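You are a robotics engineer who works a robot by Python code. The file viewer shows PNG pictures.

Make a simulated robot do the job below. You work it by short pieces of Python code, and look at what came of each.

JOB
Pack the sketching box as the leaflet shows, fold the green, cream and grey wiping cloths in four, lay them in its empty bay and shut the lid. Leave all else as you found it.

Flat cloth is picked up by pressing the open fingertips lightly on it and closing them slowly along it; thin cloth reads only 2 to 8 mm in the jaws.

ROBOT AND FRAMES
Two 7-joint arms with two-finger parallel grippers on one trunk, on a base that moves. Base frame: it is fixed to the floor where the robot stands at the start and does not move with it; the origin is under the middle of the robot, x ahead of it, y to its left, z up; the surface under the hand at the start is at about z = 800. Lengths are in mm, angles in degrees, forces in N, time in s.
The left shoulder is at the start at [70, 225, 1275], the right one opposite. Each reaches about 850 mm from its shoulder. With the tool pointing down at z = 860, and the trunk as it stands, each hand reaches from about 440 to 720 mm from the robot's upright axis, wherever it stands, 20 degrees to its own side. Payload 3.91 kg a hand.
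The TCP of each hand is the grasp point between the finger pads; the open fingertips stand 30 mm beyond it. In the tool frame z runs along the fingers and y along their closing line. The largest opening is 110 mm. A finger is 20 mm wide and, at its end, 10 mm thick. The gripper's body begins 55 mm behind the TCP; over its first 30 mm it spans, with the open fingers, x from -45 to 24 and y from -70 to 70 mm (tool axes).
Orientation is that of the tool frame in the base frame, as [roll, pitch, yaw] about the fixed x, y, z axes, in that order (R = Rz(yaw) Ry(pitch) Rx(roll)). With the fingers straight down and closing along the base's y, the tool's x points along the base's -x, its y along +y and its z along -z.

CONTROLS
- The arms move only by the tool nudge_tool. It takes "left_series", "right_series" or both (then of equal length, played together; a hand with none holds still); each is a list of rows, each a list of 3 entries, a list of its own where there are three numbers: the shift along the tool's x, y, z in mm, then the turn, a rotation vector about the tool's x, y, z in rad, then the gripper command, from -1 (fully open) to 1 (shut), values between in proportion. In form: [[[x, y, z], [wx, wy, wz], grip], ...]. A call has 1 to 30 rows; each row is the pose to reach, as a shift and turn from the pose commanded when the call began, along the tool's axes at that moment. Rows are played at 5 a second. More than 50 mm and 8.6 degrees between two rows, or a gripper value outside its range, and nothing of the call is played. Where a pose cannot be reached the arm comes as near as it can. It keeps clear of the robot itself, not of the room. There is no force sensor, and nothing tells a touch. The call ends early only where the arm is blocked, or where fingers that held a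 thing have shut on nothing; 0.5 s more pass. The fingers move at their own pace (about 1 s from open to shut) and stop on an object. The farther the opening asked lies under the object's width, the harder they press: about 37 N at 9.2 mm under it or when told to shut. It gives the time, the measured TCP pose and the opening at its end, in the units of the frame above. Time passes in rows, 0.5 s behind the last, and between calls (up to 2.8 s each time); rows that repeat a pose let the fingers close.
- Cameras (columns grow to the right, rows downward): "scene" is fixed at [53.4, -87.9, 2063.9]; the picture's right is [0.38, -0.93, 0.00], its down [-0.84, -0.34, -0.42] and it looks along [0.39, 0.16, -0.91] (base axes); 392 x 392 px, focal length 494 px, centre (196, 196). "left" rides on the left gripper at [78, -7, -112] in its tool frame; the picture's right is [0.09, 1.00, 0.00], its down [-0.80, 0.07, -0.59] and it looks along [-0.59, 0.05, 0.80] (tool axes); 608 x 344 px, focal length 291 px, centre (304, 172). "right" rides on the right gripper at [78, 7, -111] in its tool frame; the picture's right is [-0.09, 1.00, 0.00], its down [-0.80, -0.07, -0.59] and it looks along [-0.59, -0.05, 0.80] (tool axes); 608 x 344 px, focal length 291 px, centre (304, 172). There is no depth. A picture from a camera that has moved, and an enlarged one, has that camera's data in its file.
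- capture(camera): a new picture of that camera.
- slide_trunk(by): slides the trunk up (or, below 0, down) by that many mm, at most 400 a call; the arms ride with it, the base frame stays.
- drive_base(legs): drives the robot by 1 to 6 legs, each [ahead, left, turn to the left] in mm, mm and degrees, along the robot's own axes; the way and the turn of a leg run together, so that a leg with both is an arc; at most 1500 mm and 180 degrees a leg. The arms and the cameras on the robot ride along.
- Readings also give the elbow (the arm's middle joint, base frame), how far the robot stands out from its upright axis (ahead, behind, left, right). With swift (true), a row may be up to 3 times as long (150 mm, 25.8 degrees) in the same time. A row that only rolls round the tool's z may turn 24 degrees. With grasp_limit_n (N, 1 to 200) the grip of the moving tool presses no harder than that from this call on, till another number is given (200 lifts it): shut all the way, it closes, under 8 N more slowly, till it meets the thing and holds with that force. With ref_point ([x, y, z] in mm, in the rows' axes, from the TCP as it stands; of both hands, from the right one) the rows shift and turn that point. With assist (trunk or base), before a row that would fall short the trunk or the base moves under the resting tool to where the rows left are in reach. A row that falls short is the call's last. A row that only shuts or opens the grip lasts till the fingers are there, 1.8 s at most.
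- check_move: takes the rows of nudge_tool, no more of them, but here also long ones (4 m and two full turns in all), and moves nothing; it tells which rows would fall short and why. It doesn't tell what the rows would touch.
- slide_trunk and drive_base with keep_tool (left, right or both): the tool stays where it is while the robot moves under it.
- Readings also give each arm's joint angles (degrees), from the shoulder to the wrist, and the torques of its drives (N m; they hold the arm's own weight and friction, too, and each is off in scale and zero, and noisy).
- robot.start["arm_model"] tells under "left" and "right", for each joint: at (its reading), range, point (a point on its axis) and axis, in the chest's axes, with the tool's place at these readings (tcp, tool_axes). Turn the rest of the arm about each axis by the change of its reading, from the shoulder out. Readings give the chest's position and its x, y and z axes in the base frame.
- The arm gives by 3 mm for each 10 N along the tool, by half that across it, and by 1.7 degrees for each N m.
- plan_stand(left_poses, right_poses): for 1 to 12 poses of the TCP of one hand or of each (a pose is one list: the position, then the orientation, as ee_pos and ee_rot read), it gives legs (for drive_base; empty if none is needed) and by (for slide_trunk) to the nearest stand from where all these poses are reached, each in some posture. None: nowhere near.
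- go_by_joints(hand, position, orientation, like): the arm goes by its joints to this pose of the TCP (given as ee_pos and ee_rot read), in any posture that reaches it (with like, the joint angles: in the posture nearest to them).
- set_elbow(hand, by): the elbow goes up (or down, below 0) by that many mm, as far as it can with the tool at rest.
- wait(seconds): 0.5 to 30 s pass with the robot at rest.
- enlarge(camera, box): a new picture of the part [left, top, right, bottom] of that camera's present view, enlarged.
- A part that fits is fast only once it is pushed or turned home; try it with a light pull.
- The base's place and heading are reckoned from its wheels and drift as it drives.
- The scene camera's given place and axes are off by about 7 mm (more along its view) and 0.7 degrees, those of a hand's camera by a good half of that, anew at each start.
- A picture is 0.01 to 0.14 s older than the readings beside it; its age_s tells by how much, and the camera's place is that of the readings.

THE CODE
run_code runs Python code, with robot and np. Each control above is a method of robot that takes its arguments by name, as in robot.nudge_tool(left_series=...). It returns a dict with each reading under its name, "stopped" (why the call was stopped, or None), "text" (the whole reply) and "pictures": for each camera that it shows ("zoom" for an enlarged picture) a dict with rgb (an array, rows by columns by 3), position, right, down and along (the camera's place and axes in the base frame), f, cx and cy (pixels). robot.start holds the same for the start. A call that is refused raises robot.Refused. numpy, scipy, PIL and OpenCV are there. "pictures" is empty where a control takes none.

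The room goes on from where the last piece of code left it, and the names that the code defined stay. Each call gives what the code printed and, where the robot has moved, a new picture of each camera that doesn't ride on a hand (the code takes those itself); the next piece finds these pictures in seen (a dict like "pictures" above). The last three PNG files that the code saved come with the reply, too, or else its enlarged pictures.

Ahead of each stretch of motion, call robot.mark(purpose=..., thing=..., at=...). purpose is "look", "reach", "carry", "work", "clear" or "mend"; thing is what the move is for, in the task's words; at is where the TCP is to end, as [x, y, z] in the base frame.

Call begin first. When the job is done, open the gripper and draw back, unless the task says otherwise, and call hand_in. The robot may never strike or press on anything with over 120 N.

Request:
begin()

```text
The code runs in /workdir/runs/start0.
t: 0.0
left_ee_pos: [371.7, -54.6, 929.2]
left_ee_rot: [-180.0, 0.0, 180.0]
left_width: 109.9
left_joint angles: [8.6, -6.1, -43.8, 105.1, 3.7, -115.3, 40.8]
left_joint torques: [7.49, -8.77, 1.68, 7.45, 0.09, -0.06, 0.13]
left_elbow: [128.0, 179.0, 984.0]
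right_ee_pos: [364.0, -419.0, 957.3]
right_ee_rot: [180.0, -0.1, -180.0]
right_width: 109.9
right_joint angles: [-26.0, 98.9, 10.2, 114.3, -72.1, 0.7, 117.2]
right_joint torques: [8.0, 11.43, 8.64, 0.3, -0.04, 0.11, 0.01]
right_elbow: [110.0, -521.0, 1312.0]
trunk travel left (down, up): [-770.0, 170.0]
robot x, y, heading: [-0.8, 0.5, 0.0]
stands out: [420.0, 260.0, 280.0, 590.0]
chest position: [3.5, -2.9, 1275.1]
chest axes: [[1.0, 0.0, -0.0027], [0.0, 1.0, 0.0023], [0.0027, -0.0023, 1.0]]
at 0 s; pictures: scene
```

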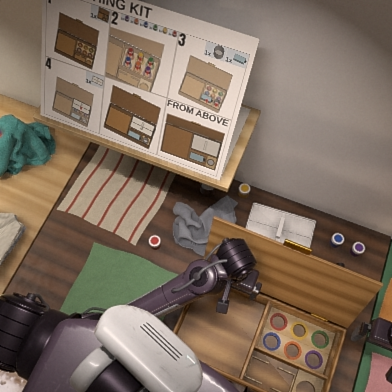

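```python
from PIL import Image
import cv2, os
print(os.getcwd())
print(robot.start.keys())
print(robot.start['arm_model'])
def save(p,name):
    Image.fromarray(np.asarray(p['rgb']).astype(np.uint8)).save(name)
P0=robot.start['pictures']['scene']
print({k:v for k,v in P0.items() if k!='rgb'})
r=robot.enlarge(camera='scene',box=[30,0,270,190]); print(r['text']); z=r['pictures']['zoom']; print(z['rgb'].shape); save(z,'leaf.png')
L0=robot.capture(camera='left')['pictures']['left']; save(L0,'l.png')
R0=robot.capture(camera='right')['pictures']['right']; save(R0,'r.png')
```

```text
/workdir/runs/start0
dict_keys(['stopped', 'text', 't', 'left_ee_pos', 'left_ee_rot', 'left_width', 'left_joint angles', 'left_joint torques', 'left_elbow', 'right_ee_pos', 'right_ee_rot', 'right_width', 'right_joint angles', 'right_joint torques', 'right_elbow', 'trunk travel left (down, up)', 'robot x, y, heading', 'stands out', 'chest position', 'chest axes', 'pictures', 'arm_model'])
{'left': {'at': [8.56, -6.09, -43.81, 105.08, 3.73, -115.28, 40.78], 'range': [[-66.0, 170.0], [-23.0, 147.0], [-147.0, 147.0], [2.0, 144.0], [-84.0, 84.0], [-115.0, 115.0], [-172.0, 172.0]], 'point': [[66.5, 157.9, 0.0], [66.5, 227.9, -0.1], [80.1, 218.2, -88.6], [125.7, 181.7, -291.3], [314.4, -5.3, -185.9], [365.6, -49.4, -153.4], [365.9, -49.7, -208.4]], 'axis': [[0.0, -1.0, 0.0023], [0.9885, 0.0003, 0.1515], [-0.1507, 0.1083, 0.9826], [-0.6958, -0.7177, -0.0276], [-0.3281, 0.2835, 0.9011], [-0.6528, -0.7576, 0.0007], [-0.0051, 0.0053, 1.0]], 'slides': [False, False, False, False, False, False, False], 'tcp': [366.6, -50.4, -343.4], 'tool_axes': [[-1.0, -0.0005, -0.0051], [-0.0004, 1.0, -0.0053], [0.0051, -0.0053, -1.0]]}, 'right': {'at': [-25.98, 98.92, 10.21, 114.3, -72.1, 0.7, 117.25], 'range': [[-66.0, 170.0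], [-23.0, 147.0], [-147.0, 147.0], [2.0, 144.0], [-84.0, 84.0], [-115.0, 115.0], [-172.0, 172.0]], 'point': [[66.5, -152.1, 0.7], [66.5, -222.1, 0.9], [72.6, -311.0, 13.6], [106.0, -517.8, 38.0], [357.1, -412.8, -48.7], [357.9, -413.9, -123.7], [358.1, -414.1, -178.7]], 'axis': [[0.0, -1.0, 0.0023], [-0.9002, 0.001, 0.4355], [0.0675, -0.9876, 0.1418], [0.2639, 0.1547, 0.9521], [0.4575, -0.889, 0.0177], [0.8891, 0.4576, 0.002], [0.0043, -0.0039, -1.0]], 'slides': [False, False, False, False, False, False, False], 'tcp': [358.7, -414.6, -313.7], 'tool_axes': [[-1.0, 0.0003, -0.0043], [0.0003, 1.0, -0.0039], [0.0043, -0.0039, -1.0]]}}
{'position': array([  53.4,  -87.9, 2063.9]), 'right': array([ 0.3778, -0.9259,  0.    ]), 'down': array([-0.841 , -0.3432, -0.4183]), 'along': array([ 0.3873,  0.1581, -0.9083]), 'f': 494.2, 'cx': 196.0, 'cy': 196.0, 'age_s': 0.074}
1.63 times; it has an f, cx and cy of its own
(392, 392, 3)
at 0 s; pictures: leaf.png, l.png, r.png
```

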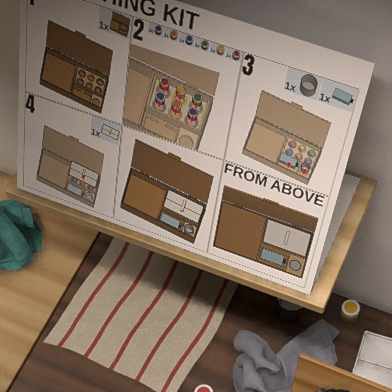

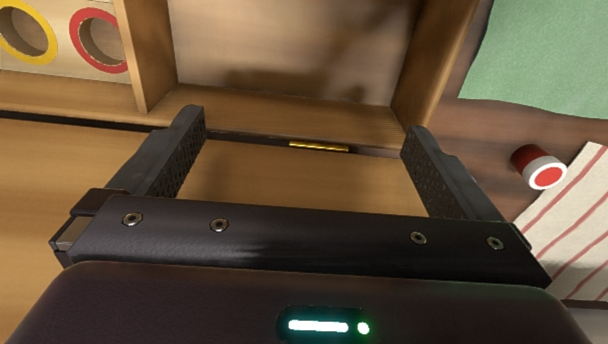

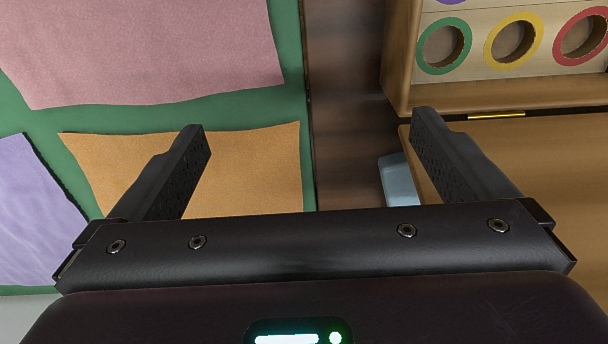

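```python
def zoom(cam,box,name=None,scale=2):
    z=robot.enlarge(camera=cam,box=box)['pictures']['zoom']
    if name:
        im=Image.fromarray(z['rgb']); im=im.resize((im.width*scale,im.height*scale),Image.LANCZOS); im.save(name)
    return z
def mosaic(ims,cols,name,scale=1):
    h=max(i.shape[0] for i in ims); w=max(i.shape[1] for i in ims)
    rows=(len(ims)+cols-1)//cols
    M=np.zeros((rows*h,cols*w,3),np.uint8)
    for k,i in enumerate(ims):
        M[(k//cols)*h:(k//cols)*h+i.shape[0],(k%cols)*w:(k%cols)*w+i.shape[1]]=i
    im=Image.fromarray(M); im=im.resize((int(im.width*scale),int(im.height*scale)),Image.LANCZOS); im.save(name)
zs=[zoom('scene',b)['rgb'] for b in ([42,0,117,75],[102,5,182,85],[172,28,257,113],[38,55,113,130])]
mosaic(zs,2,'a.png',1.5)
zs=[zoom('scene',b)['rgb'] for b in ([98,78,173,153],[158,97,238,177],[118,7,153,42],[148,12,183,47])]
mosaic(zs,2,'b.png',1.5)
zs=[zoom('scene',b)['rgb'] for b in ([160,170,270,280],[240,190,380,330],[240,292,340,392],[40,130,180,270])]
mosaic(zs,2,'c.png',1.5)
```

```text
at 0 s; pictures: a.png, b.png, c.png
```

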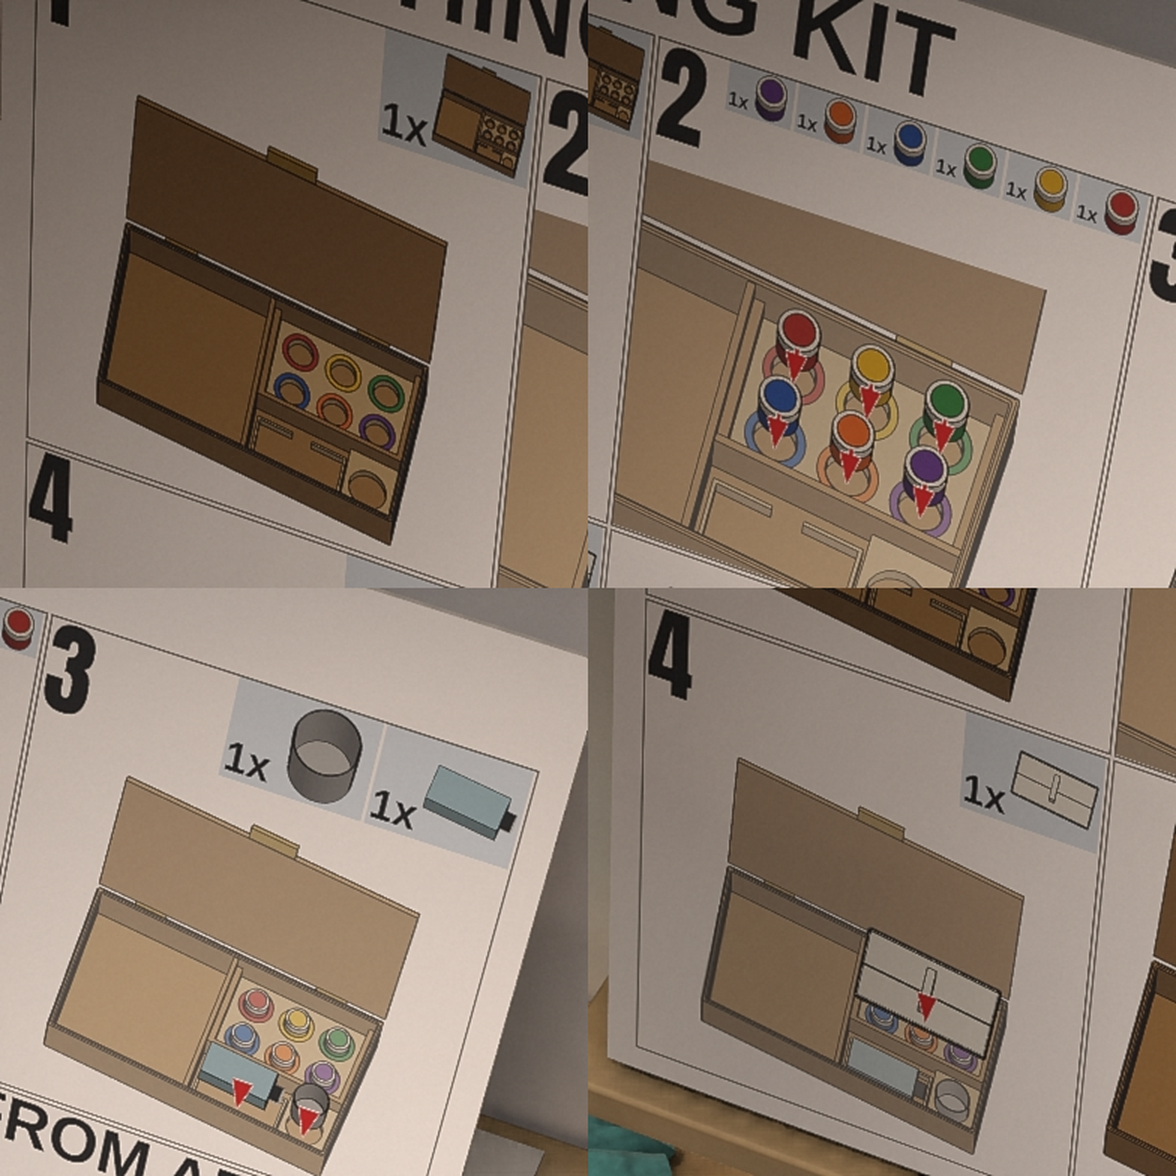

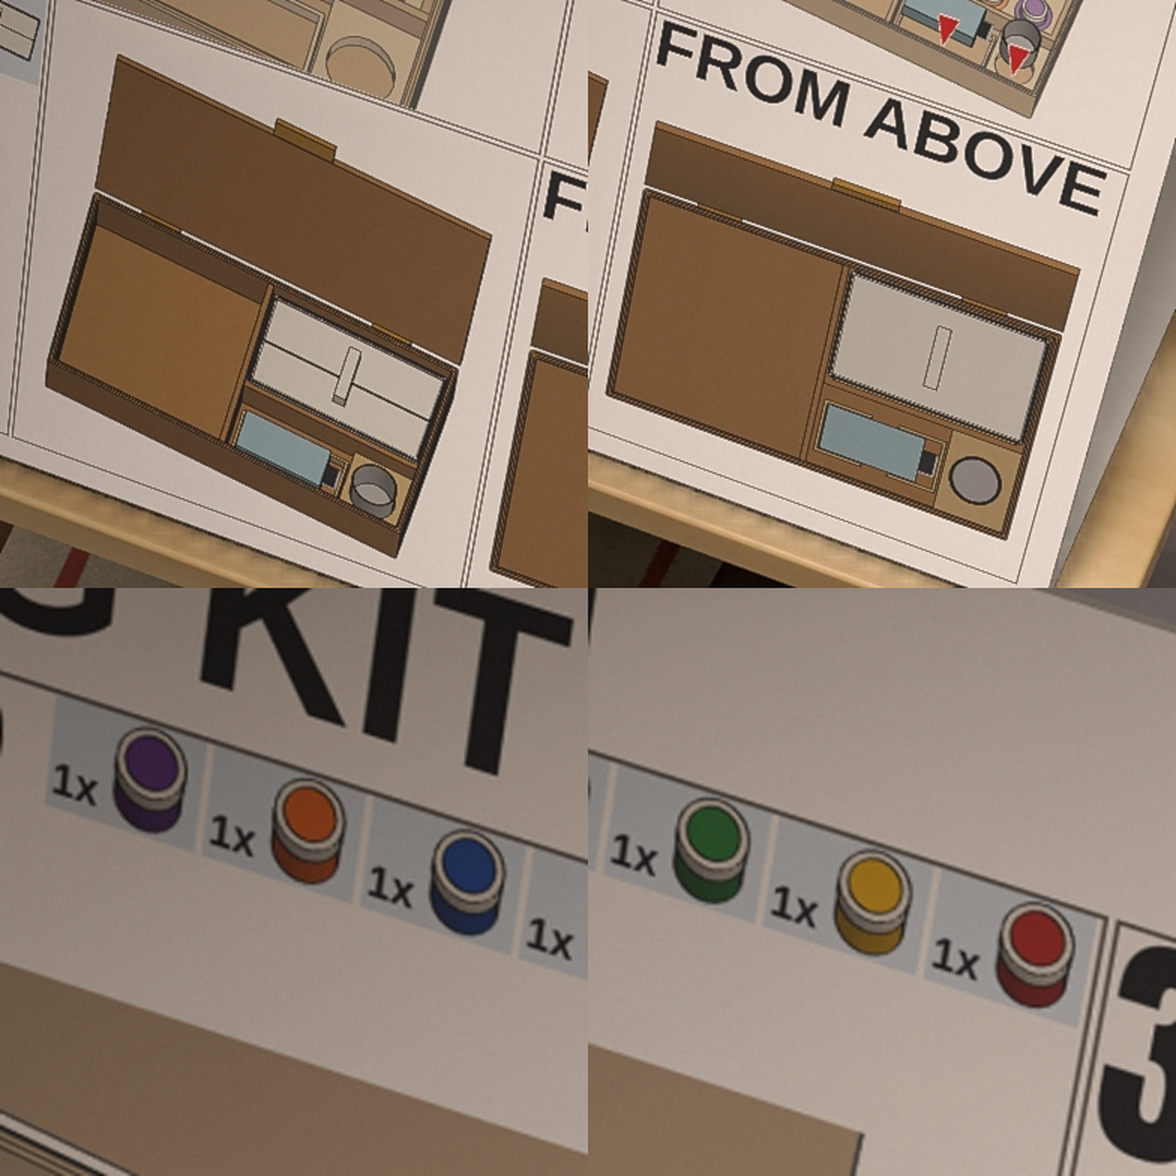

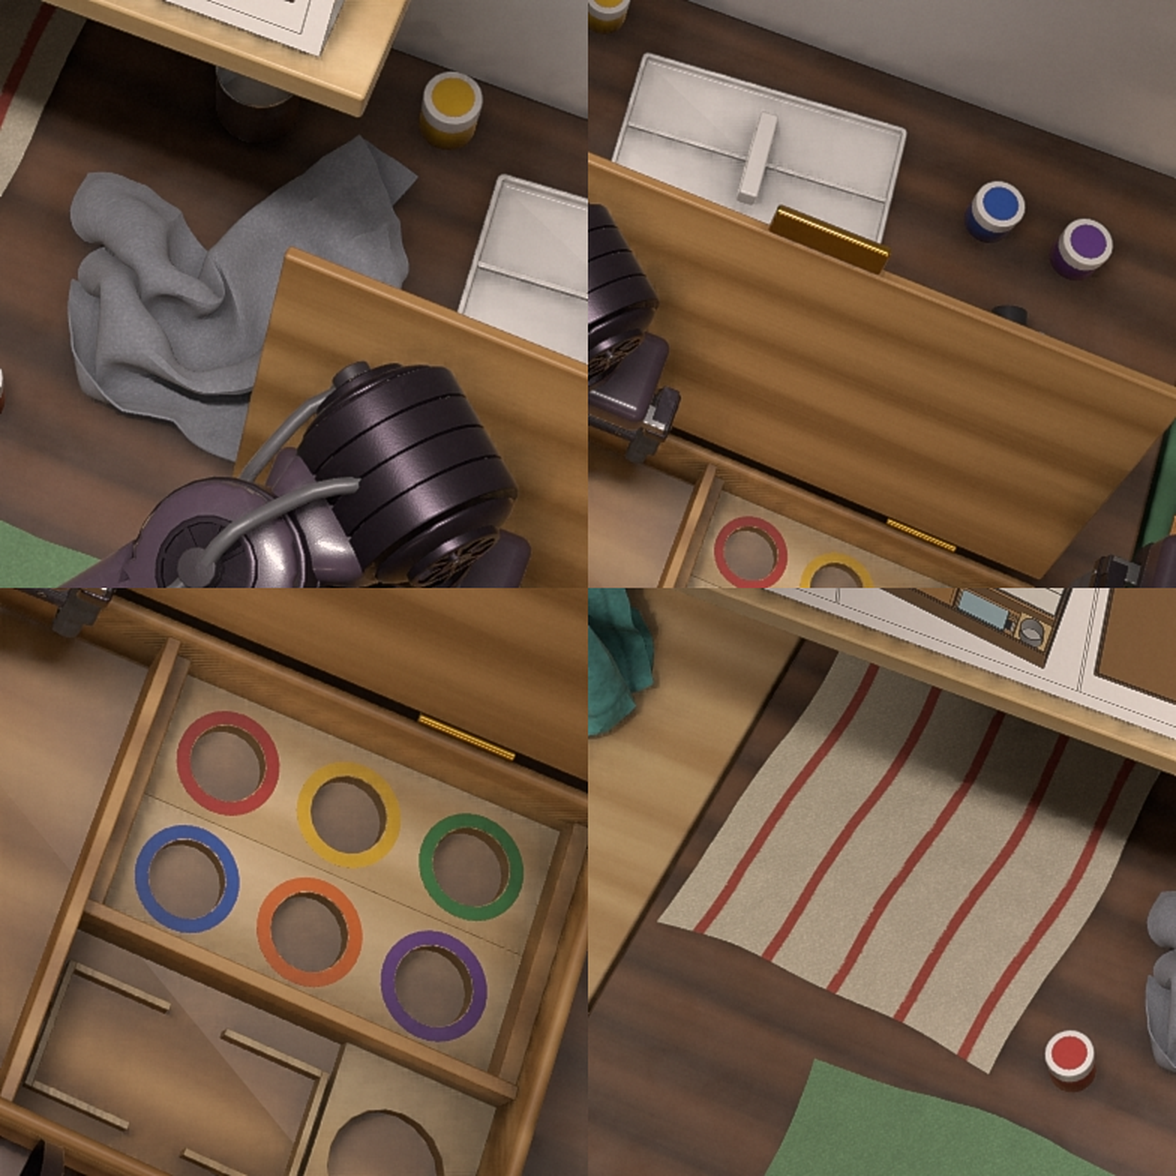

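```python
from scipy.spatial.transform import Rotation as Rot
def ray(p,u,v):
    d=np.array(p['along'])+np.array(p['right'])*(u-p['cx'])/p['f']+np.array(p['down'])*(v-p['cy'])/p['f']
    return np.array(p['position'],float),d/np.linalg.norm(d)
def hit(p,u,v,z):
    o,d=ray(p,u,v); return o+d*(z-o[2])/d[2]
def proj(p,X):
    X=np.asarray(X,float)-np.array(p['position'])
    w=X@np.array(p['along'])
    return np.stack([p['cx']+p['f']*(X@np.array(p['right']))/w,p['cy']+p['f']*(X@np.array(p['down']))/w],-1)
def tri(obs):
    A=np.zeros((3,3));b=np.zeros(3)
    for p,u,v in obs:
        o,d=ray(p,u,v);M=np.eye(3)-np.outer(d,d);A+=M;b+=M@o
    X=np.linalg.solve(A,b)
    return X,[float(np.linalg.norm(np.cross(X-ray(*o)[0],ray(*o)[1]))) for o in obs]
def ortho(ps,z,xr,yr,s=1.0,name=None,grid=50):
    if isinstance(ps,dict): ps=[ps]
    H=int((xr[1]-xr[0])*s);W=int((yr[1]-yr[0])*s)
    xs=xr[1]-(np.arange(H)+.5)/s; ys=yr[1]-(np.arange(W)+.5)/s
    X=np.stack([np.repeat(xs[:,None],W,1),np.repeat(ys[None],H,0),np.full((H,W),z)],-1)
    out=np.zeros((H,W,3),np.uint8)
    for p in ps:
        uv=(proj(p,X)-0.5).astype(np.float32)
        w=(X-np.array(p['position']))@np.array(p['along'])
        h_,w_=p['rgb'].shape[:2]
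        m=(uv[...,0]>=0)&(uv[...,0]<=w_-1)&(uv[...,1]>=0)&(uv[...,1]<=h_-1)&(w>0)
        im=cv2.remap(np.ascontiguousarray(p['rgb']),uv[...,0],uv[...,1],cv2.INTER_CUBIC)
        out[m]=im[m]
    raw=out.copy()
    if grid:
        ov=out.copy()
        for x in range(int(np.ceil(xr[0]/grid)*grid),int(xr[1])+1,grid):
            r=int((xr[1]-x)*s); cv2.line(ov,(0,r),(W,r),(255,255,255),1)
        for y in range(int(np.ceil(yr[0]/grid)*grid),int(yr[1])+1,grid):
            c=int((yr[1]-y)*s); cv2.line(ov,(c,0),(c,H),(255,255,255),1)
        out=cv2.addWeighted(ov,.22,out,.78,0)
        for x in range(int(np.ceil(xr[0]/grid)*grid),int(xr[1])+1,grid):
            r=int((xr[1]-x)*s); cv2.putText(out,str(x),(2,r-2),0,.4,(0,255,255),1)
        for y in range(int(np.ceil(yr[0]/grid)*grid),int(yr[1])+1,grid):
            c=int((yr[1]-y)*s); cv2.putText(out,str(y),(c+2,12),0,.4,(255,255,0),1)
    if name: Image.fromarray(out).save(name)
    return raw
def scene_hi(n=4,box=(0,0,392,392)):
    w=(box[2]-box[0])/n;h=(box[3]-box[1])/n
    out=[]
    for i in range(n):
        for j in range(n):
            b=[max(0,int(box[0]+i*w-2)),max(0,int(box[1]+j*h-2)),min(392,int(box[0]+(i+1)*w+3)),min(392,int(box[1]+(j+1)*h+3))]
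            out.append(robot.enlarge(camera='scene',box=b)['pictures']['zoom'])
    return out
S0=scene_hi()
print({k:v for k,v in S0[5].items() if k!='rgb'},S0[5]['rgb'].shape)
ortho(S0,800,(50,1000),(-600,800),0.9,'o.png')
def persp(ps,base,sc,name,box=(0,0,392,392)):
    W=int((box[2]-box[0])*sc);H=int((box[3]-box[1])*sc)
    u,v=np.meshgrid(box[0]+(np.arange(W)+.5)/sc,box[1]+(np.arange(H)+.5)/sc)
    D=np.array(base['along'])+np.array(base['right'])*((u-base['cx'])/base['f'])[...,None]+np.array(base['down'])*((v-base['cy'])/base['f'])[...,None]
    X=np.array(base['position'])+1000*D
    out=np.zeros((H,W,3),np.uint8)
    for p in ps:
        uv=(proj(p,X)-.5).astype(np.float32);h_,w_=p['rgb'].shape[:2]
        m=(uv[...,0]>=0)&(uv[...,0]<=w_-1)&(uv[...,1]>=0)&(uv[...,1]<=h_-1)
        im=cv2.remap(np.ascontiguousarray(p['rgb']),uv[...,0],uv[...,1],cv2.INTER_CUBIC); out[m]=im[m]
    if name: Image.fromarray(out).save(name)
    q=dict(base); q['rgb']=out;q['f']=base['f']*sc;q['cx']=(base['cx']-box[0])*sc;q['cy']=(base['cy']-box[1])*sc
    return q
H0=persp(S0,P0,3,'p.png')
```

```text
{'position': array([  53.4,  -87.9, 2063.9]), 'right': array([ 0.3778, -0.9259,  0.    ]), 'down': array([-0.841 , -0.3432, -0.4183]), 'along': array([ 0.3873,  0.1581, -0.9083]), 'f': 1880.8, 'cx': 380.6, 'cy': 380.6, 'age_s': 0.074} (392, 392, 3)
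at 0 s; pictures: o.png, p.png
```

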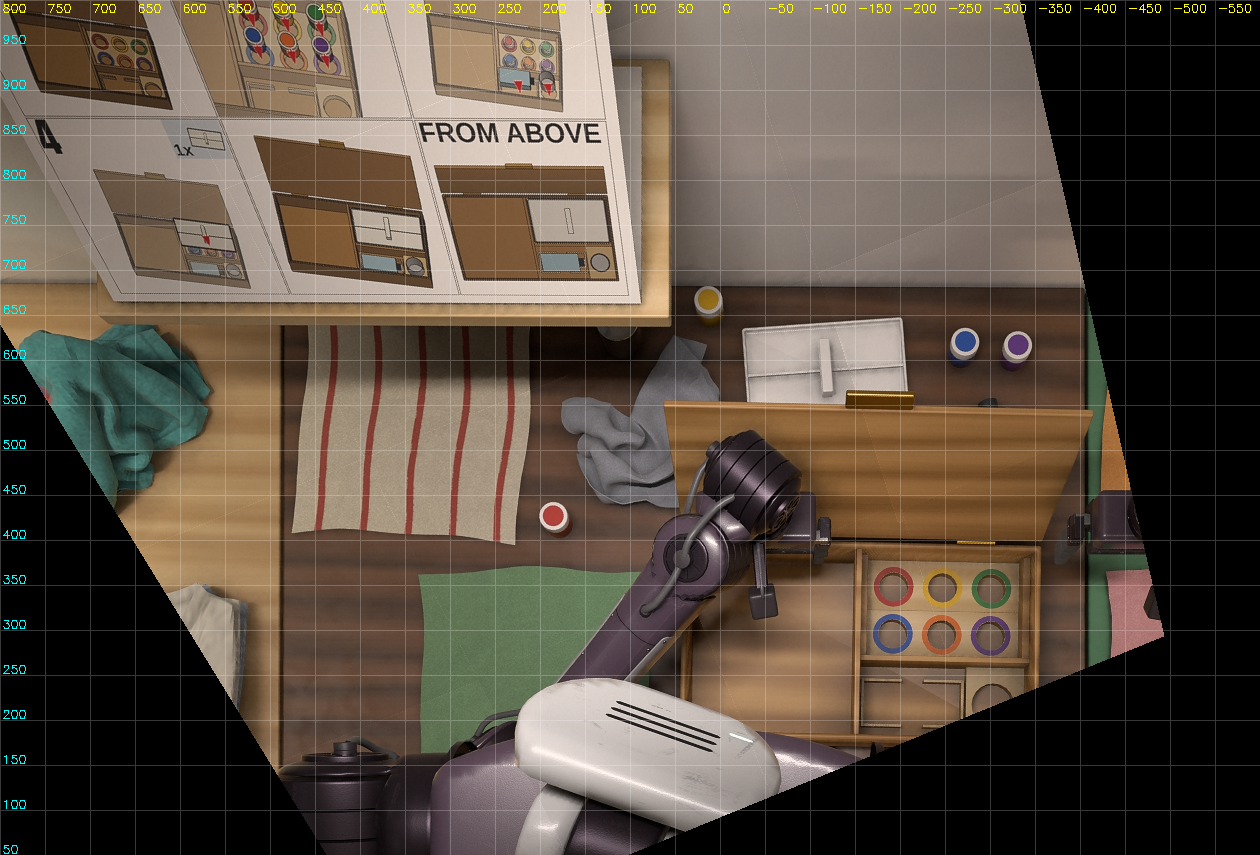

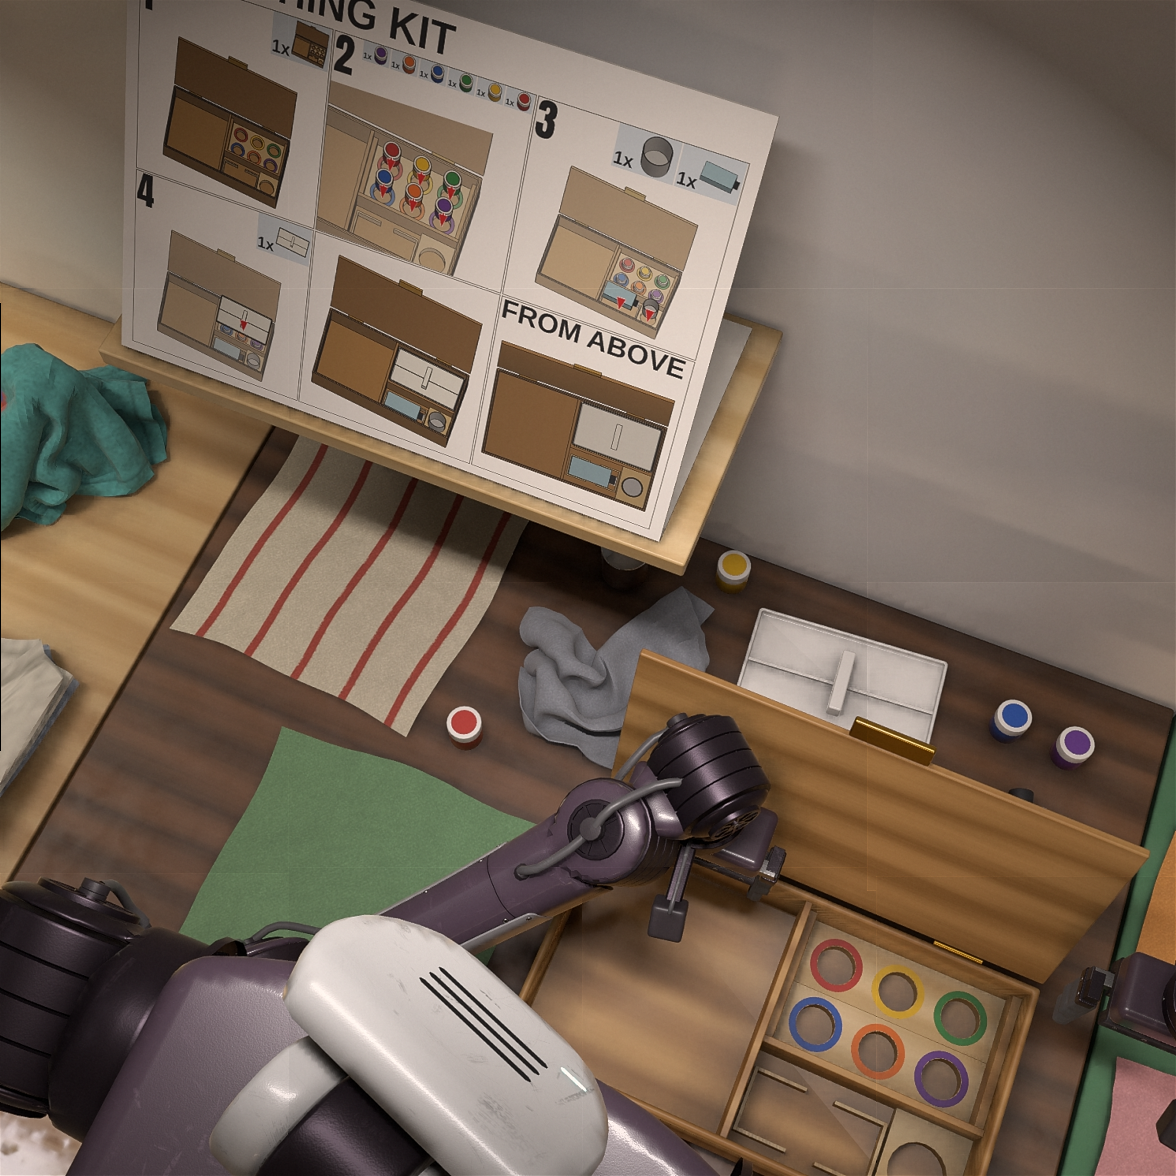

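```python
def cam_hi(cam,nx=3,ny=2):
    out=[]
    w=608/nx;h=344/ny
    for i in range(nx):
        for j in range(ny):
            b=[max(0,int(i*w-3)),max(0,int(j*h-3)),min(608,int((i+1)*w+3)),min(344,int((j+1)*h+3))]
            out.append(robot.enlarge(camera=cam,box=b)['pictures']['zoom'])
    return out
Lh=cam_hi('left',3,3);Rh=cam_hi('right',3,3)
print(Lh[0]['rgb'].shape,Lh[0]['f'])
L0h=persp(Lh,L0,2.5,'l.png',(0,0,608,344));R0h=persp(Rh,R0,2.5,'r.png',(0,0,608,344))
print({k:v for k,v in L0.items() if k!='rgb'});print({k:v for k,v in R0.items() if k!='rgb'})
```

```text
(344, 608, 3) 856.7
{'position': array([ 293.5,  -61.3, 1041.2]), 'right': array([-9.010e-02,  9.959e-01, -4.000e-04]), 'down': array([0.801 , 0.0727, 0.5944]), 'along': array([ 0.592 ,  0.0533, -0.8043]), 'f': 291.4, 'cx': 304.0, 'cy': 172.0, 'age_s': 0.042}
{'position': array([ 286.5, -412.4, 1069.3]), 'right': array([0.0866, 0.9963, 0.001 ]), 'down': array([ 0.8018, -0.0702,  0.5934]), 'along': array([ 0.5914, -0.0506, -0.8049]), 'f': 291.4, 'cx': 304.0, 'cy': 172.0, 'age_s': 0.02}
at 0 s; pictures: l.png, r.png
```

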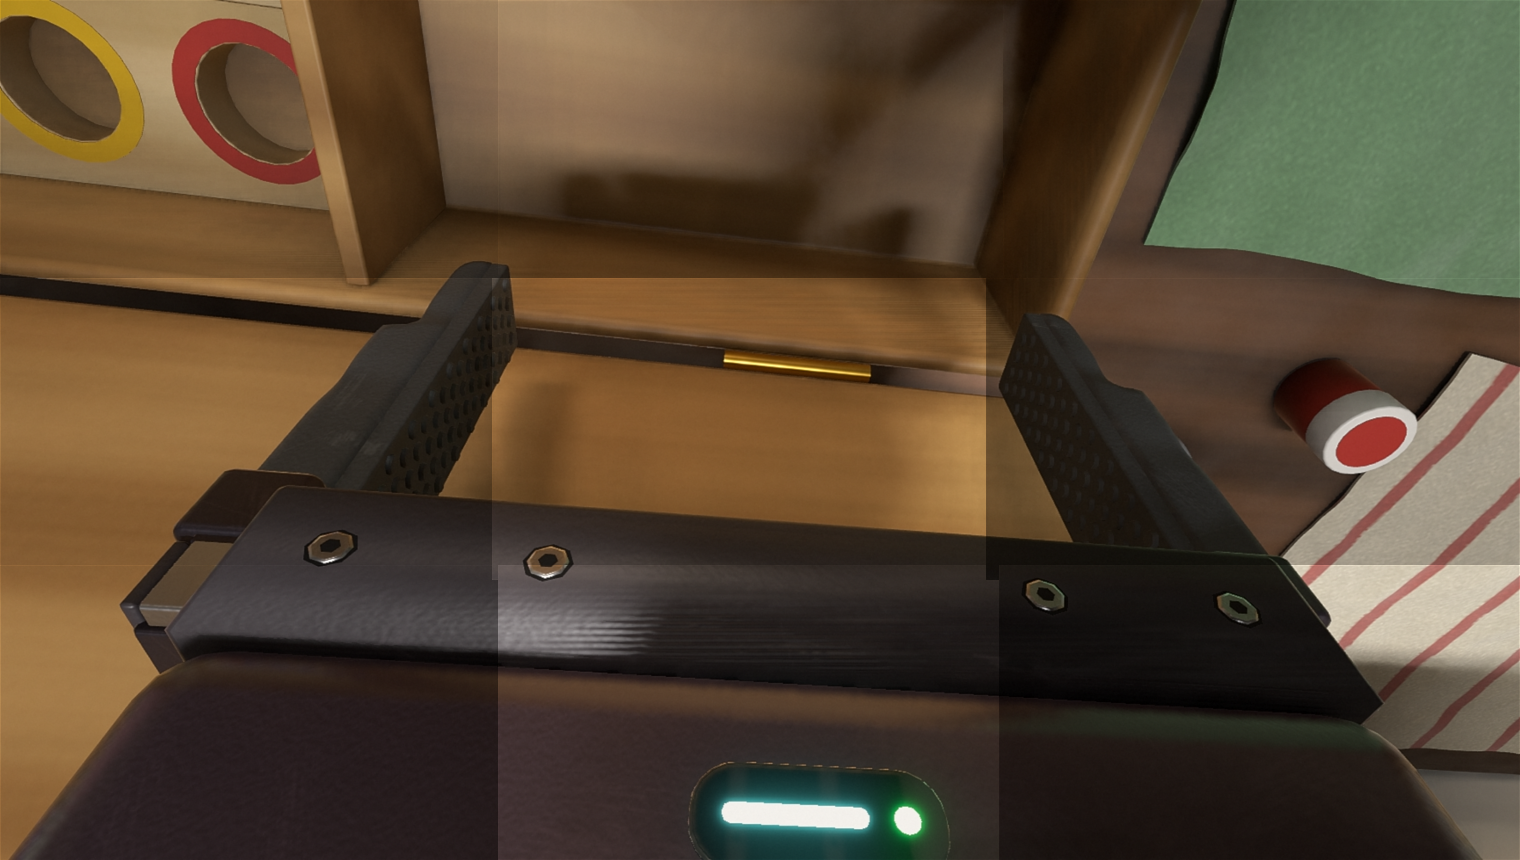

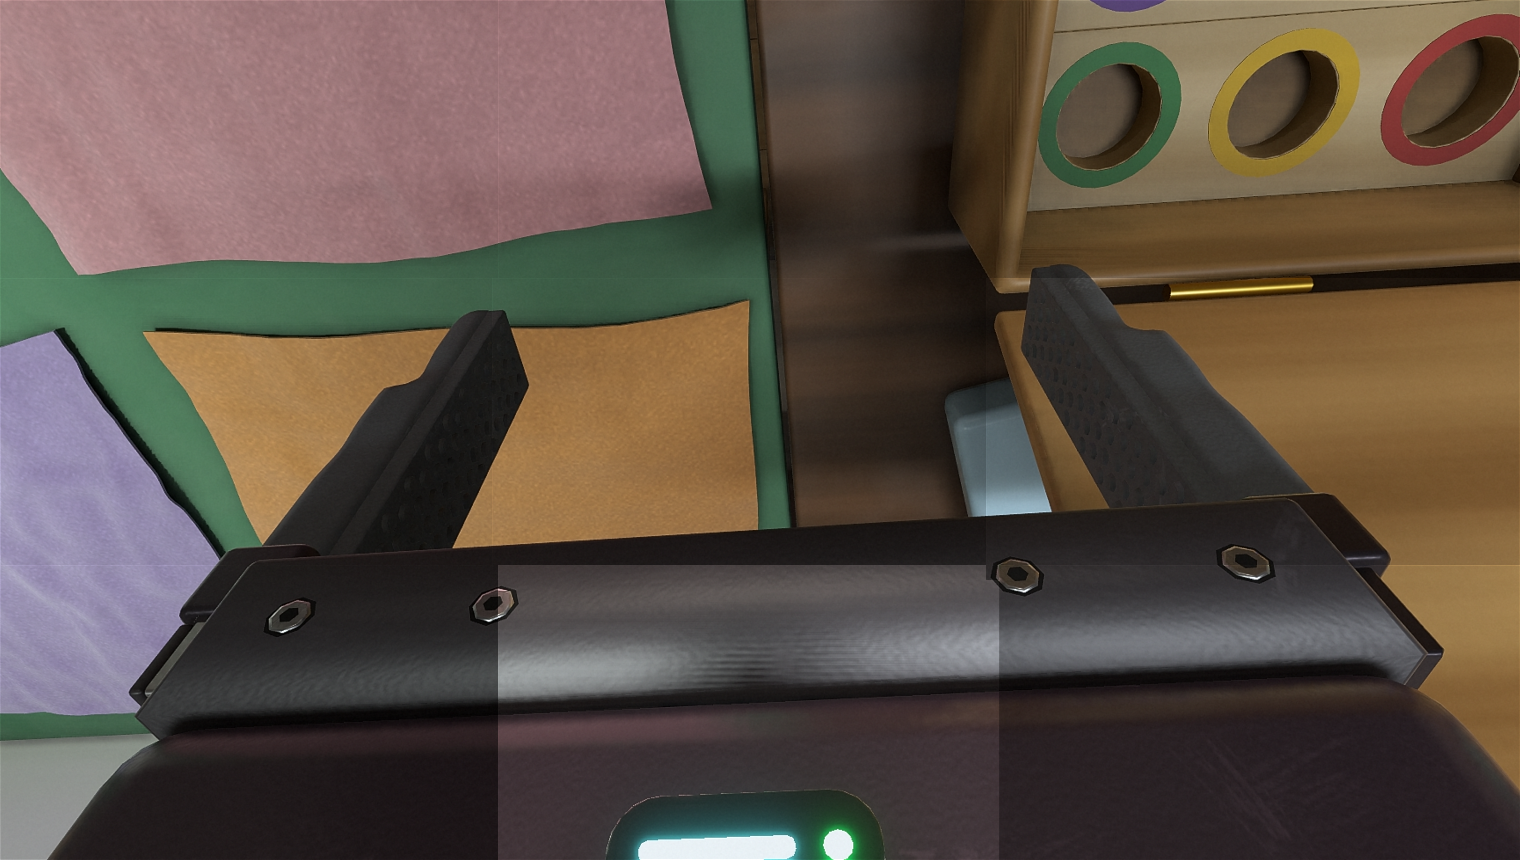

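```python
for n,o in dict(yel=[(H0,897,990),(R0h,1284,103)],yelL=[(L0h,58,76),(R0h,1284,103)],red=[(H0,836,965),(R0h,1462,90)],green=[(H0,960,1017),(R0h,1110,115)],redpot=[(H0,464,720),(L0h,1370,440)],cream=[(H0,406,735),(L0h,1472,354)],h1=[(H0,934,941),(R0h,1312,284)],h2=[(H0,983,961),(R0h,1170,292)],div=[(H0,808,904),(L0h,358,284)],corner=[(H0,1039,990),(R0h,1000,290)],lidc=[(H0,1046,983),(R0h,997,315)]).items():
    X,e=tri(o);print(n,X.round(1),np.round(e,1))
for z in (800,850,900,950,1000,1050,1080): print(z,hit(H0,642,650,z).round(),hit(H0,1147,853,z).round(),'shelf',hit(H0,686,565,z).round(),hit(H0,783,331,z).round(),hit(H0,102,352,z).round())
for z in (1100,1150,1200,1250): print(z,'shelf',hit(H0,686,565,z).round(),hit(H0,783,331,z).round(),hit(H0,102,352,z).round())
print(robot.start['text'])
```

```text
yel [ 351.1 -245.2  811.7] [5.9 5.9]
yelL [ 353.2 -251.1  821.4] [1.3 1.3]
red [ 350.9 -191.7  815.1] [6.1 6.1]
green [ 350.6 -300.1  808.8] [6. 6.]
redpot [427.4 177.7 827.9] [7.1 7.1]
cream [405.2 228.5 794.6] [7.5 7.5]
h1 [ 386.9 -255.8  868.4] [7.1 7.1]
h2 [ 386.1 -296.7  868.5] [6.9 6.9]
div [ 369.1 -147.8  887.7] [4.6 4.6]
corner [ 382.3 -345.5  865.1] [7.6 7.6]
lidc [ 387.1 -347.7  872.7] [7.2 7.2]
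800 [553.  62. 800.] [ 541. -412.  800.] shelf [649.  55. 800.] [935.  57. 800.] [650. 687. 800.]
850 [533.  56. 850.] [ 522. -399.  850.] shelf [626.  50. 850.] [900.  51. 850.] [626. 657. 850.]
900 [513.  50. 900.] [ 503. -387.  900.] shelf [602.  44. 900.] [865.  46. 900.] [603. 626. 900.]
950 [494.  44. 950.] [ 483. -374.  950.] shelf [579.  38. 950.] [830.  40. 950.] [579. 595. 950.]
1000 [ 474.   39. 1000.] [ 464. -361. 1000.] shelf [ 555.   33. 1000.] [ 795.   34. 1000.] [ 556.  565. 1000.]
1050 [ 454.   33. 1050.] [ 445. -348. 1050.] shelf [ 532.   27. 1050.] [ 760.   28. 1050.] [ 532.  534. 1050.]
1080 [ 442.   29. 1080.] [ 433. -340. 1080.] shelf [ 517.   24. 1080.] [ 739.   25. 1080.] [ 518.  516. 1080.]
1100 shelf [ 508.   21. 1100.] [ 726.   23. 1100.] [ 508.  503. 1100.]
1150 shelf [ 484.   16. 1150.] [ 691.   17. 1150.] [ 485.  473. 1150.]
1200 shelf [ 461.   10. 1200.] [ 656.   11. 1200.] [ 461.  442. 1200.]
1250 shelf [ 437.    4. 1250.] [ 621.    5. 1250.] [ 438.  411. 1250.]
t: 0.0
left_ee_pos: [371.7, -54.6, 929.2]
left_ee_rot: [-180.0, 0.0, 180.0]
left_width: 109.9
left_joint angles: [8.6, -6.1, -43.8, 105.1, 3.7, -115.3, 40.8]
left_joint torques: [7.49, -8.77, 1.68, 7.45, 0.09, -0.06, 0.13]
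left_elbow: [128.0, 179.0, 984.0]
right_ee_pos: [364.0, -419.0, 957.3]
right_ee_rot: [180.0, -0.1, -180.0]
right_width: 109.9
right_joint angles: [-26.0, 98.9, 10.2, 114.3, -72.1, 0.7, 117.2]
right_joint torques: [8.0, 11.43, 8.64, 0.3, -0.04, 0.11, 0.01]
right_elbow: [110.0, -521.0, 1312.0]
trunk travel left (down, up): [-770.0, 170.0]
robot x, y, heading: [-0.8, 0.5, 0.0]
stands out: [420.0, 260.0, 280.0, 590.0]
chest position: [3.5, -2.9, 1275.1]
chest axes: [[1.0, 0.0, -0.0027], [0.0, 1.0, 0.0023], [0.0027, -0.0023, 1.0]]
at 0 s; pictures: none, as the robot has not moved
```

```python
from scipy.optimize import least_squares
from scipy.spatial.transform import Slerp
AM=robot.start['arm_model']
ST=dict(robot.start)
def upd(r):
    for k,v in r.items():
        if k not in('pictures',): ST[k]=v
    return r
def RE(e): return Rot.from_euler('xyz',e,degrees=True).as_matrix()
def eul(R): return Rot.from_matrix(R).as_euler('xyz',degrees=True)
def pose(h): return np.array(ST[h+'_ee_pos'],float),RE(ST[h+'_ee_rot'])
def chest(): return np.array(ST['chest position'],float),np.array(ST['chest axes'],float).T
def rod(a,t):
    K=np.array([[0,-a[2],a[1]],[a[2],0,-a[0]],[-a[1],a[0],0]]);return np.eye(3)+np.sin(t)*K+(1-np.cos(t))*K@K
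_M={h:dict(at=np.array(AM[h]['at']),P=np.array(AM[h]['point']),A=np.array(AM[h]['axis'])/np.linalg.norm(AM[h]['axis'],axis=1)[:,None],tcp=np.array(AM[h]['tcp']),R=np.array(AM[h]['tool_axes']).T,lim=np.array(AM[h]['range'])) for h in('left','right')}
def fk(h,q,ch=None):
    m=_M[h];cp,cR=ch if ch is not None else chest()
    R=cR.copy();t=cp.copy();pts=[];axs=[]
    for i in range(7):
        pts.append(R@m['P'][i]+t);axs.append(R@m['A'][i])
        Ri=rod(m['A'][i],np.radians(q[i]-m['at'][i]))
        t=t+R@(m['P'][i]-Ri@m['P'][i]);R=R@Ri
    return R@m['tcp']+t,R@m['R'],np.array(pts),np.array(axs)
def ik(h,p,R,q0,ch=None,w=0.02,elbow=None):
    lim=_M[h]['lim']
    def f(q):
        a,b,pts,_=fk(h,q,ch)
        e=[a-p,Rot.from_matrix(b@R.T).as_rotvec()*300,w*(q-q0)]
        if elbow is not None: e.append([0.05*(pts[3][2]-elbow)])
        return np.concatenate(e)
    s=least_squares(f,np.clip(q0,lim[:,0]+.01,lim[:,1]-.01),bounds=(lim[:,0],lim[:,1]),x_scale=10,max_nfev=60)
    return s.x,np.linalg.norm(s.fun[:6])
def Rdown(yaw=0,tilt=0,tdir=0):
    # yaw 0: camera toward robot, jaws along y. tilt: fingers lean toward heading tdir
    R=Rot.from_euler('z',yaw,degrees=True).as_matrix()@np.diag([-1.,1,-1])
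    ax=np.array([np.sin(np.radians(tdir)),-np.cos(np.radians(tdir)),0])
    return rod(ax,np.radians(tilt))@R
print(Rdown(0,20,0)[:,2])
for h in('left','right'):
    a,b,pts,_=fk(h,ST[h+'_joint angles']);print(a.round(1),pts.round())
def relrow(p0,R0,p,R,g): return [[float(x) for x in R0.T@(np.array(p)-p0)],[float(x) for x in Rot.from_matrix(R0.T@R).as_rotvec()],float(g)]
p0,R0_=pose('right')
r=robot.check_move(right_series=[relrow(p0,R0_,p,Rdown(0),0) for p in([380,-460,980],[580,-460,980],[600,-330,950],[600,-330,850])])
print(r)
```

```text
[ 0.34202014  0.         -0.93969262]
[369.4 -52.5 931. ] [[  70.  155. 1275.]
 [  70.  225. 1275.]
 [  83.  215. 1187.]
 [ 129.  179.  984.]
 [ 318.   -8. 1089.]
 [ 369.  -52. 1121.]
 [ 369.  -52. 1066.]]
[ 361.2 -416.7  959.3] [[  70. -155. 1275.]
 [  70. -225. 1275.]
 [  76. -314. 1288.]
 [ 110. -521. 1312.]
 [ 360. -416. 1224.]
 [ 361. -417. 1149.]
 [ 361. -417. 1094.]]
{'stopped': None, 'text': 'right hand would fall short: row 3, 4 (row 3: joint 1, 2 at its end (1 is at the shoulder); short by 68.0 mm and 0.0 degrees; another posture of the arm reaches the last pose; with assist the robot looks for a place from which the rows are in reach)', 'right hand would fall short': 'row 3, 4 (row 3: joint 1, 2 at its end (1 is at the shoulder); short by 68.0 mm and 0.0 degrees; another posture of the arm reaches the last pose; with assist the robot looks for a place from which the rows are in reach)', 'pictures': {}}
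at 0 s; pictures: scene
```

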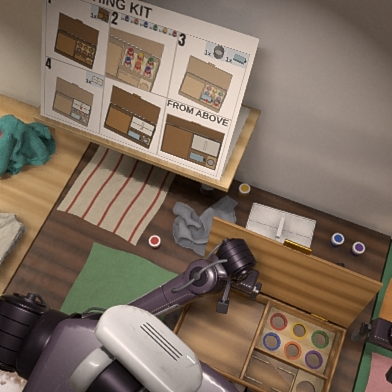

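```python
zs=[zoom('scene',b)['rgb'] for b in ([175,225,275,325],[322,300,392,370],[190,170,230,210],[0,195,80,275],[215,352,255,392],[135,290,205,360])]
zs[2]=np.clip((zs[2]/255.)**0.55*255,0,255).astype(np.uint8)
mosaic(zs,3,'a.png',1.3)
```

```text
at 0 s; pictures: a.png
```

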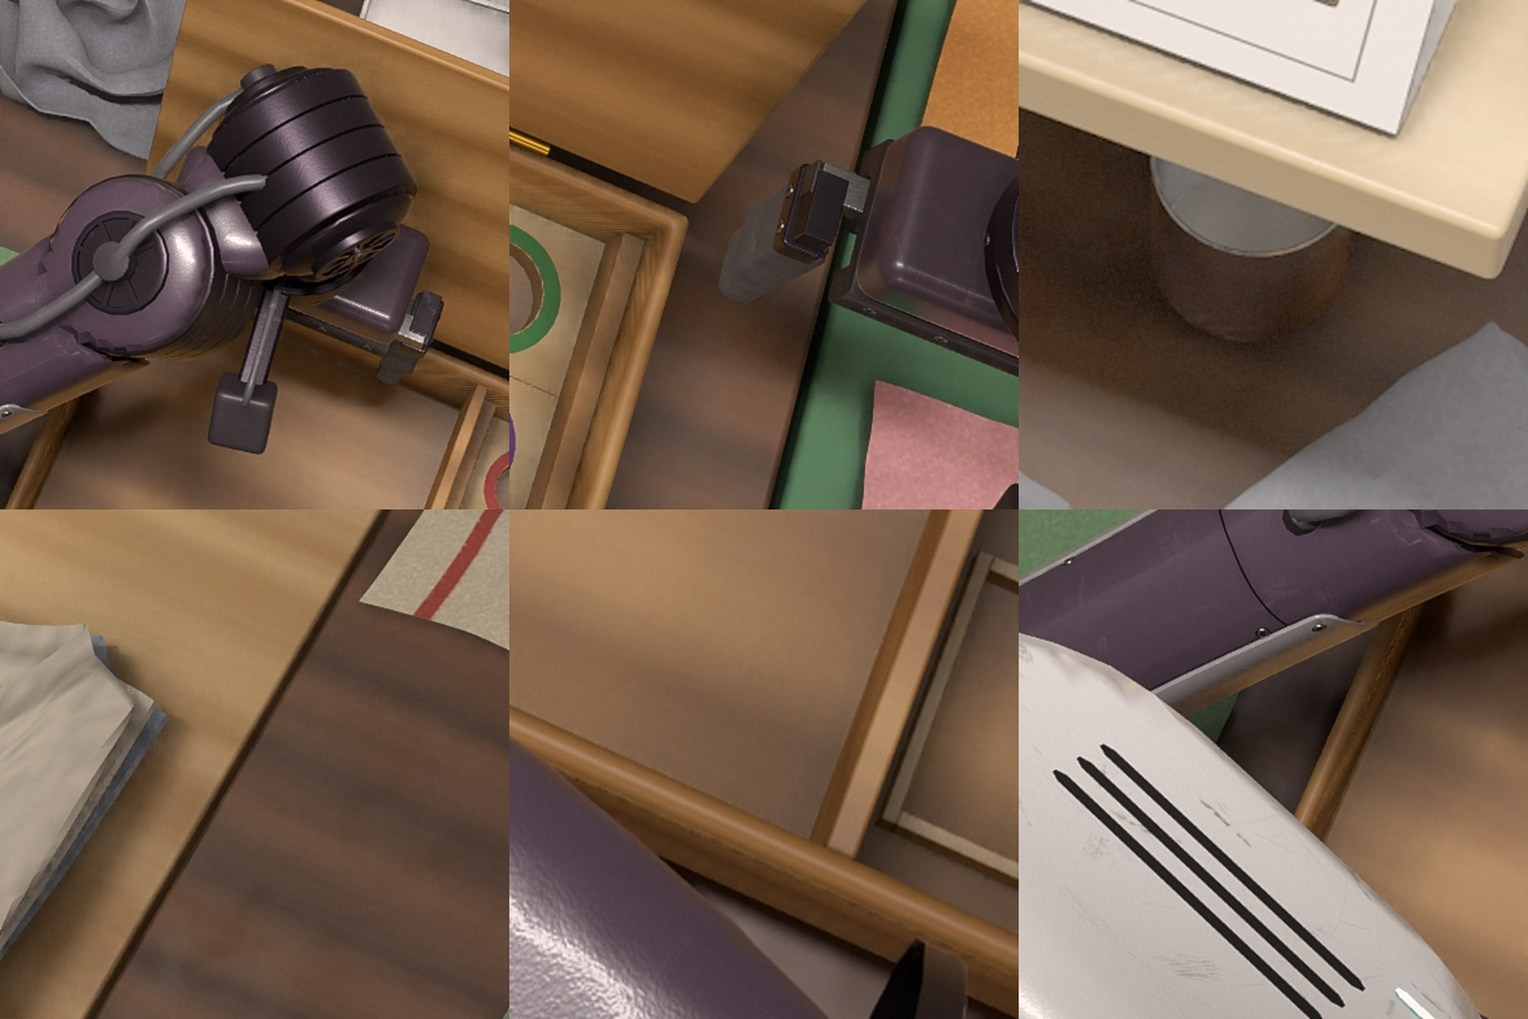

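```python
def jac(h,q,ch=None):
    p,R,pts,ax=fk(h,q,ch)
    J=np.vstack([np.cross(ax,p-pts).T,ax.T*300])*np.pi/180
    return p,R,pts,ax,J
def dls(h,p,R,q0,ch=None,it=60,lim=True):
    L=_M[h]['lim'];q=np.array(q0,float)
    for k in range(it):
        a,b,pts,ax,J=jac(h,q,ch)
        e=np.concatenate([p-a,Rot.from_matrix(R@b.T).as_rotvec()*300])
        if np.linalg.norm(e)<0.1: break
        dq=J.T@np.linalg.solve(J@J.T+0.02*np.eye(6),e)
        if lim:
            bad=((q<=L[:,0])&(dq<0))|((q>=L[:,1])&(dq>0))
            if bad.any():
                J2=J.copy();J2[:,bad]=0;dq=J2.T@np.linalg.solve(J2@J2.T+0.02*np.eye(6),e)
        m=np.abs(dq).max()
        if m>20:dq*=20/m
        q+=dq
        if lim:q=np.clip(q,L[:,0],L[:,1])
    return q,np.linalg.norm(e)
def chz(dz=0,dx=0,dy=0):
    cp,cR=chest();return cp+[dx,dy,dz],cR
def sols(h,p,R,ch=None,n=40,seed=0):
    rng=np.random.default_rng(seed);L=_M[h]['lim'];out=[]
    for i in range(n):
        q,e=dls(h,np.array(p,float),R,rng.uniform(L[:,0]*.8,L[:,1]*.8),ch)
        if e<0.5: out.append((q,fk(h,q,ch)[2]))
    out.sort(key=lambda s:s[1][3][2]);return out
def show(h,p,R,ch=None,k=7):
    s=sols(h,p,R,ch);print(h,p,len(s))
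    for i in sorted(set(np.linspace(0,len(s)-1,k).astype(int))) if s else []:
        print('  q',s[i][0].round().astype(int),'elb',s[i][1][3].round().astype(int),'w5',s[i][1][4].round().astype(int))
for p in([600,-320,845],[300,-305,870],[220,-305,870],[580,-110,850]): show('right',p,Rdown(0))
for p in([427,178,845],[650,15,845],[352,-197,870],[352,-251,870],[220,-305,870]): show('left',p,Rdown(0))
```

```text
right [600, -320, 845] 22
  q [ 32   5   7  61  11 -93 -19] elb [ 247 -254 1034] w5 [ 529 -295 1031]
  q [ 33   7  12  59 -24 -93  10] elb [ 249 -264 1037] w5 [ 526 -333 1031]
  q [ 54  24 -26  34 -79 -55  75] elb [ 305 -337 1125] w5 [ 584 -379 1078]
  q [  63   -9   59   33   79  -35 -104] elb [ 342 -197 1150] w5 [ 610 -278 1096]
  q [ 65  28 -64  35 -78 -23  89] elb [ 321 -350 1166] w5 [ 600 -349 1104]
  q [  82   28 -116   46  -63   15  113] elb [ 338 -352 1228] w5 [ 592 -302 1108]
  q [  93   -3  147   55   40   31 -156] elb [ 371 -222 1276] w5 [ 564 -336 1099]
right [300, -305, 870] 19
  q [ -24   -8   18  129    0 -103  -19] elb [ -35 -188  996] w5 [ 231 -281 1043]
  q [ -15  -23   34  128  -39 -105   -2] elb [  14 -118 1000] w5 [ 228 -303 1040]
  q [  3  69 -25 123 -84 -29 127] elb [  94 -502 1161] w5 [ 322 -334 1125]
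  q [  5  70 -27 124 -83 -28 127] elb [  97 -505 1168] w5 [ 322 -333 1126]
  q [ 110   72 -147  127  -55  -16  137] elb [ 174 -507 1295] w5 [ 315 -319 1132]
  q [-63 113  24 127 -50 -14 138] elb [ 188 -499 1314] w5 [ 314 -317 1133]
  q [-60 117  18 127 -46 -13 140] elb [ 202 -490 1331] w5 [ 313 -316 1133]
right [220, -305, 870] 26
  q [-42  -1   8 138  38 -98 -44] elb [-118 -225 1040] w5 [ 166 -253 1050]
  q [ -39   22   -6  136   76 -103  -57] elb [ -91 -335 1046] w5 [ 180 -244 1043]
  q [-39  67   9 135 -79 -35 122] elb [  14 -503 1176] w5 [ 243 -342 1121]
  q [-54  87  14 137 -62 -29 127] elb [  71 -525 1252] w5 [ 242 -334 1126]
  q [  76   91 -117  137  -59  -28  128] elb [  81 -525 1263] w5 [ 242 -333 1126]
  q [102 -23 143 138  45 -25 171] elb [ 349 -120 1318] w5 [ 251 -310 1128]
  q [-53 140 -11 139 -14 -20 146] elb [ 264 -420 1397] w5 [ 241 -319 1131]
right [580, -110, 850] 18
  q [ 29  -6 -13  67  11 -96   4] elb [ 230 -188 1023] w5 [ 506 -115 1032]
  q [ 29  -6  -8  66 -16 -96  25] elb [ 231 -190 1024] w5 [ 513 -142 1032]
  q [ 32  -8 -19  61  45 -95 -25] elb [ 244 -177 1035] w5 [ 512  -78 1033]
  q [ 45 -22   5  41  84 -70 -71] elb [ 282 -113 1094] w5 [ 557  -43 1065]
  q [ 64  11 -67  43 -82 -30 115] elb [ 341 -265 1151] w5 [ 596 -144 1105]
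  q [ 76  12 -98  49 -73  -4 127] elb [ 358 -268 1200] w5 [ 583 -114 1115]
  q [  92    6 -135   59  -50   23  151] elb [ 370 -243 1270] w5 [ 555  -96 1109]
left [427, 178, 845] 16
  q [  -3    0   -6  106   -4 -103   10] elb [ 74 220 975] w5 [ 355  190 1018]
  q [  -2   -6    2  105  -28 -104   25] elb [ 78 192 977] w5 [ 361  208 1017]
  q [   5  -19   20   99  -70 -111   50] elb [114 133 992] w5 [ 382  232 1008]
  q [ 54  42 -74  96 -83 -27 139] elb [ 264  411 1141] w5 [ 452  200 1102]
  q [ 56  42 -76  96 -82 -26 139] elb [ 266  413 1146] w5 [ 452  199 1103]
  q [ 60  43 -82  97 -79 -23 141] elb [ 274  414 1161] w5 [ 450  197 1104]
  q [ 105   24 -147  104  -38    3  164] elb [ 343  338 1332] w5 [ 423  177 1110]
left [650, 15, 845] 0
left [352, -197, 870] 8
  q [  16  -21  -55   74    6 -100   52] elb [ 155  101 1015] w5 [ 306 -139 1046]
  q [  16  -21  -56   74   11 -100   48] elb [ 156  101 1015] w5 [ 302 -142 1046]
  q [  15  -22  -50   74  -12 -100   66] elb [ 152   98 1015] w5 [ 322 -130 1046]
  q [  20  -23  -64   69   44 -101   22] elb [ 169   91 1025] w5 [ 284 -169 1045]
  q [  20  -23  -64   69   44 -101   22] elb [ 169   91 1025] w5 [ 284 -169 1045]
  q [  20  -23  -64   69   44 -101   22] elb [ 169   91 1025] w5 [ 284 -169 1045]
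  q [  20  -23  -64   69   44 -101   22] elb [ 169   91 1025] w5 [ 284 -169 1045]
left [352, -251, 870] 0
left [220, -305, 870] 0
at 0 s; pictures: none, as the robot has not moved
```

```python
POSE0={h:pose(h) for h in('left','right')}
for h,P in(('left',L0h),('right',R0h)):
    p,R=POSE0[h]
    print(h,'cam in tool',(R.T@(P['position']-p)).round(2),[(R.T@P[k]).round(4) for k in('right','down','along')])
    for t in([10,-55,30],[-10,-55,30],[10,55,30],[-10,55,30],[10,-65,30],[10,65,30]):
        print(t,proj(P,p+R@np.array(t)).round(1))
ZL=[zoom('left',b) for b in([140,95,240,152],[380,115,480,172])]
ZR=[zoom('right',b) for b in([140,112,240,169],[390,95,490,152])]
def gam(a,g=.6): return np.clip((a/255.)**g*255,0,255).astype(np.uint8)
ims=[]
for h,Z in(('left',ZL),('right',ZR)):
    p,R=POSE0[h]
    for z in Z:
        im=gam(z['rgb']).copy()
        for t in([10,-55,30],[-10,-55,30],[10,55,30],[-10,55,30],[10,-65,30],[10,65,30],[10,55,10],[10,-55,10],[-10,55,10],[-10,-55,10]):
            u=proj(z,p+R@np.array(t));cv2.circle(im,(int(u[0]),int(u[1])),3,(255,0,0),-1)
        ims.append(im)
mosaic(ims,2,'a.png',1.25)
SB=scene_hi(3,(225,260,375,392))
ortho(SB,821,(170,420),(-370,-120),4.5,'o.png',grid=20);
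```

```text
left cam in tool [  78.2   -6.7 -112. ] [array([9.010e-02, 9.959e-01, 4.000e-04]), array([-0.801 ,  0.0727, -0.5944]), array([-0.592 ,  0.0533,  0.8043])]
[10, -55, 30] [500.3 270.5]
[-10, -55, 30] [511.1 353.2]
[10, 55, 30] [1015.5  313.3]
[-10, 55, 30] [989.9 390.2]
[10, -65, 30] [451.5 266.4]
[10, 65, 30] [1060.4  317. ]
right cam in tool [  77.7     6.6  -111.86] [array([-0.0866,  0.9963, -0.0012]), array([-0.8008, -0.0702, -0.5948]), array([-0.5928, -0.0506,  0.8039])]
[10, -55, 30] [502.1 310.3]
[-10, -55, 30] [527.7 387.6]
[10, 55, 30] [1018.9  268.8]
[-10, 55, 30] [1007.8  351.8]
[10, -65, 30] [457.  313.9]
[10, 65, 30] [1067.8  264.9]
at 0 s; pictures: a.png, o.png
```

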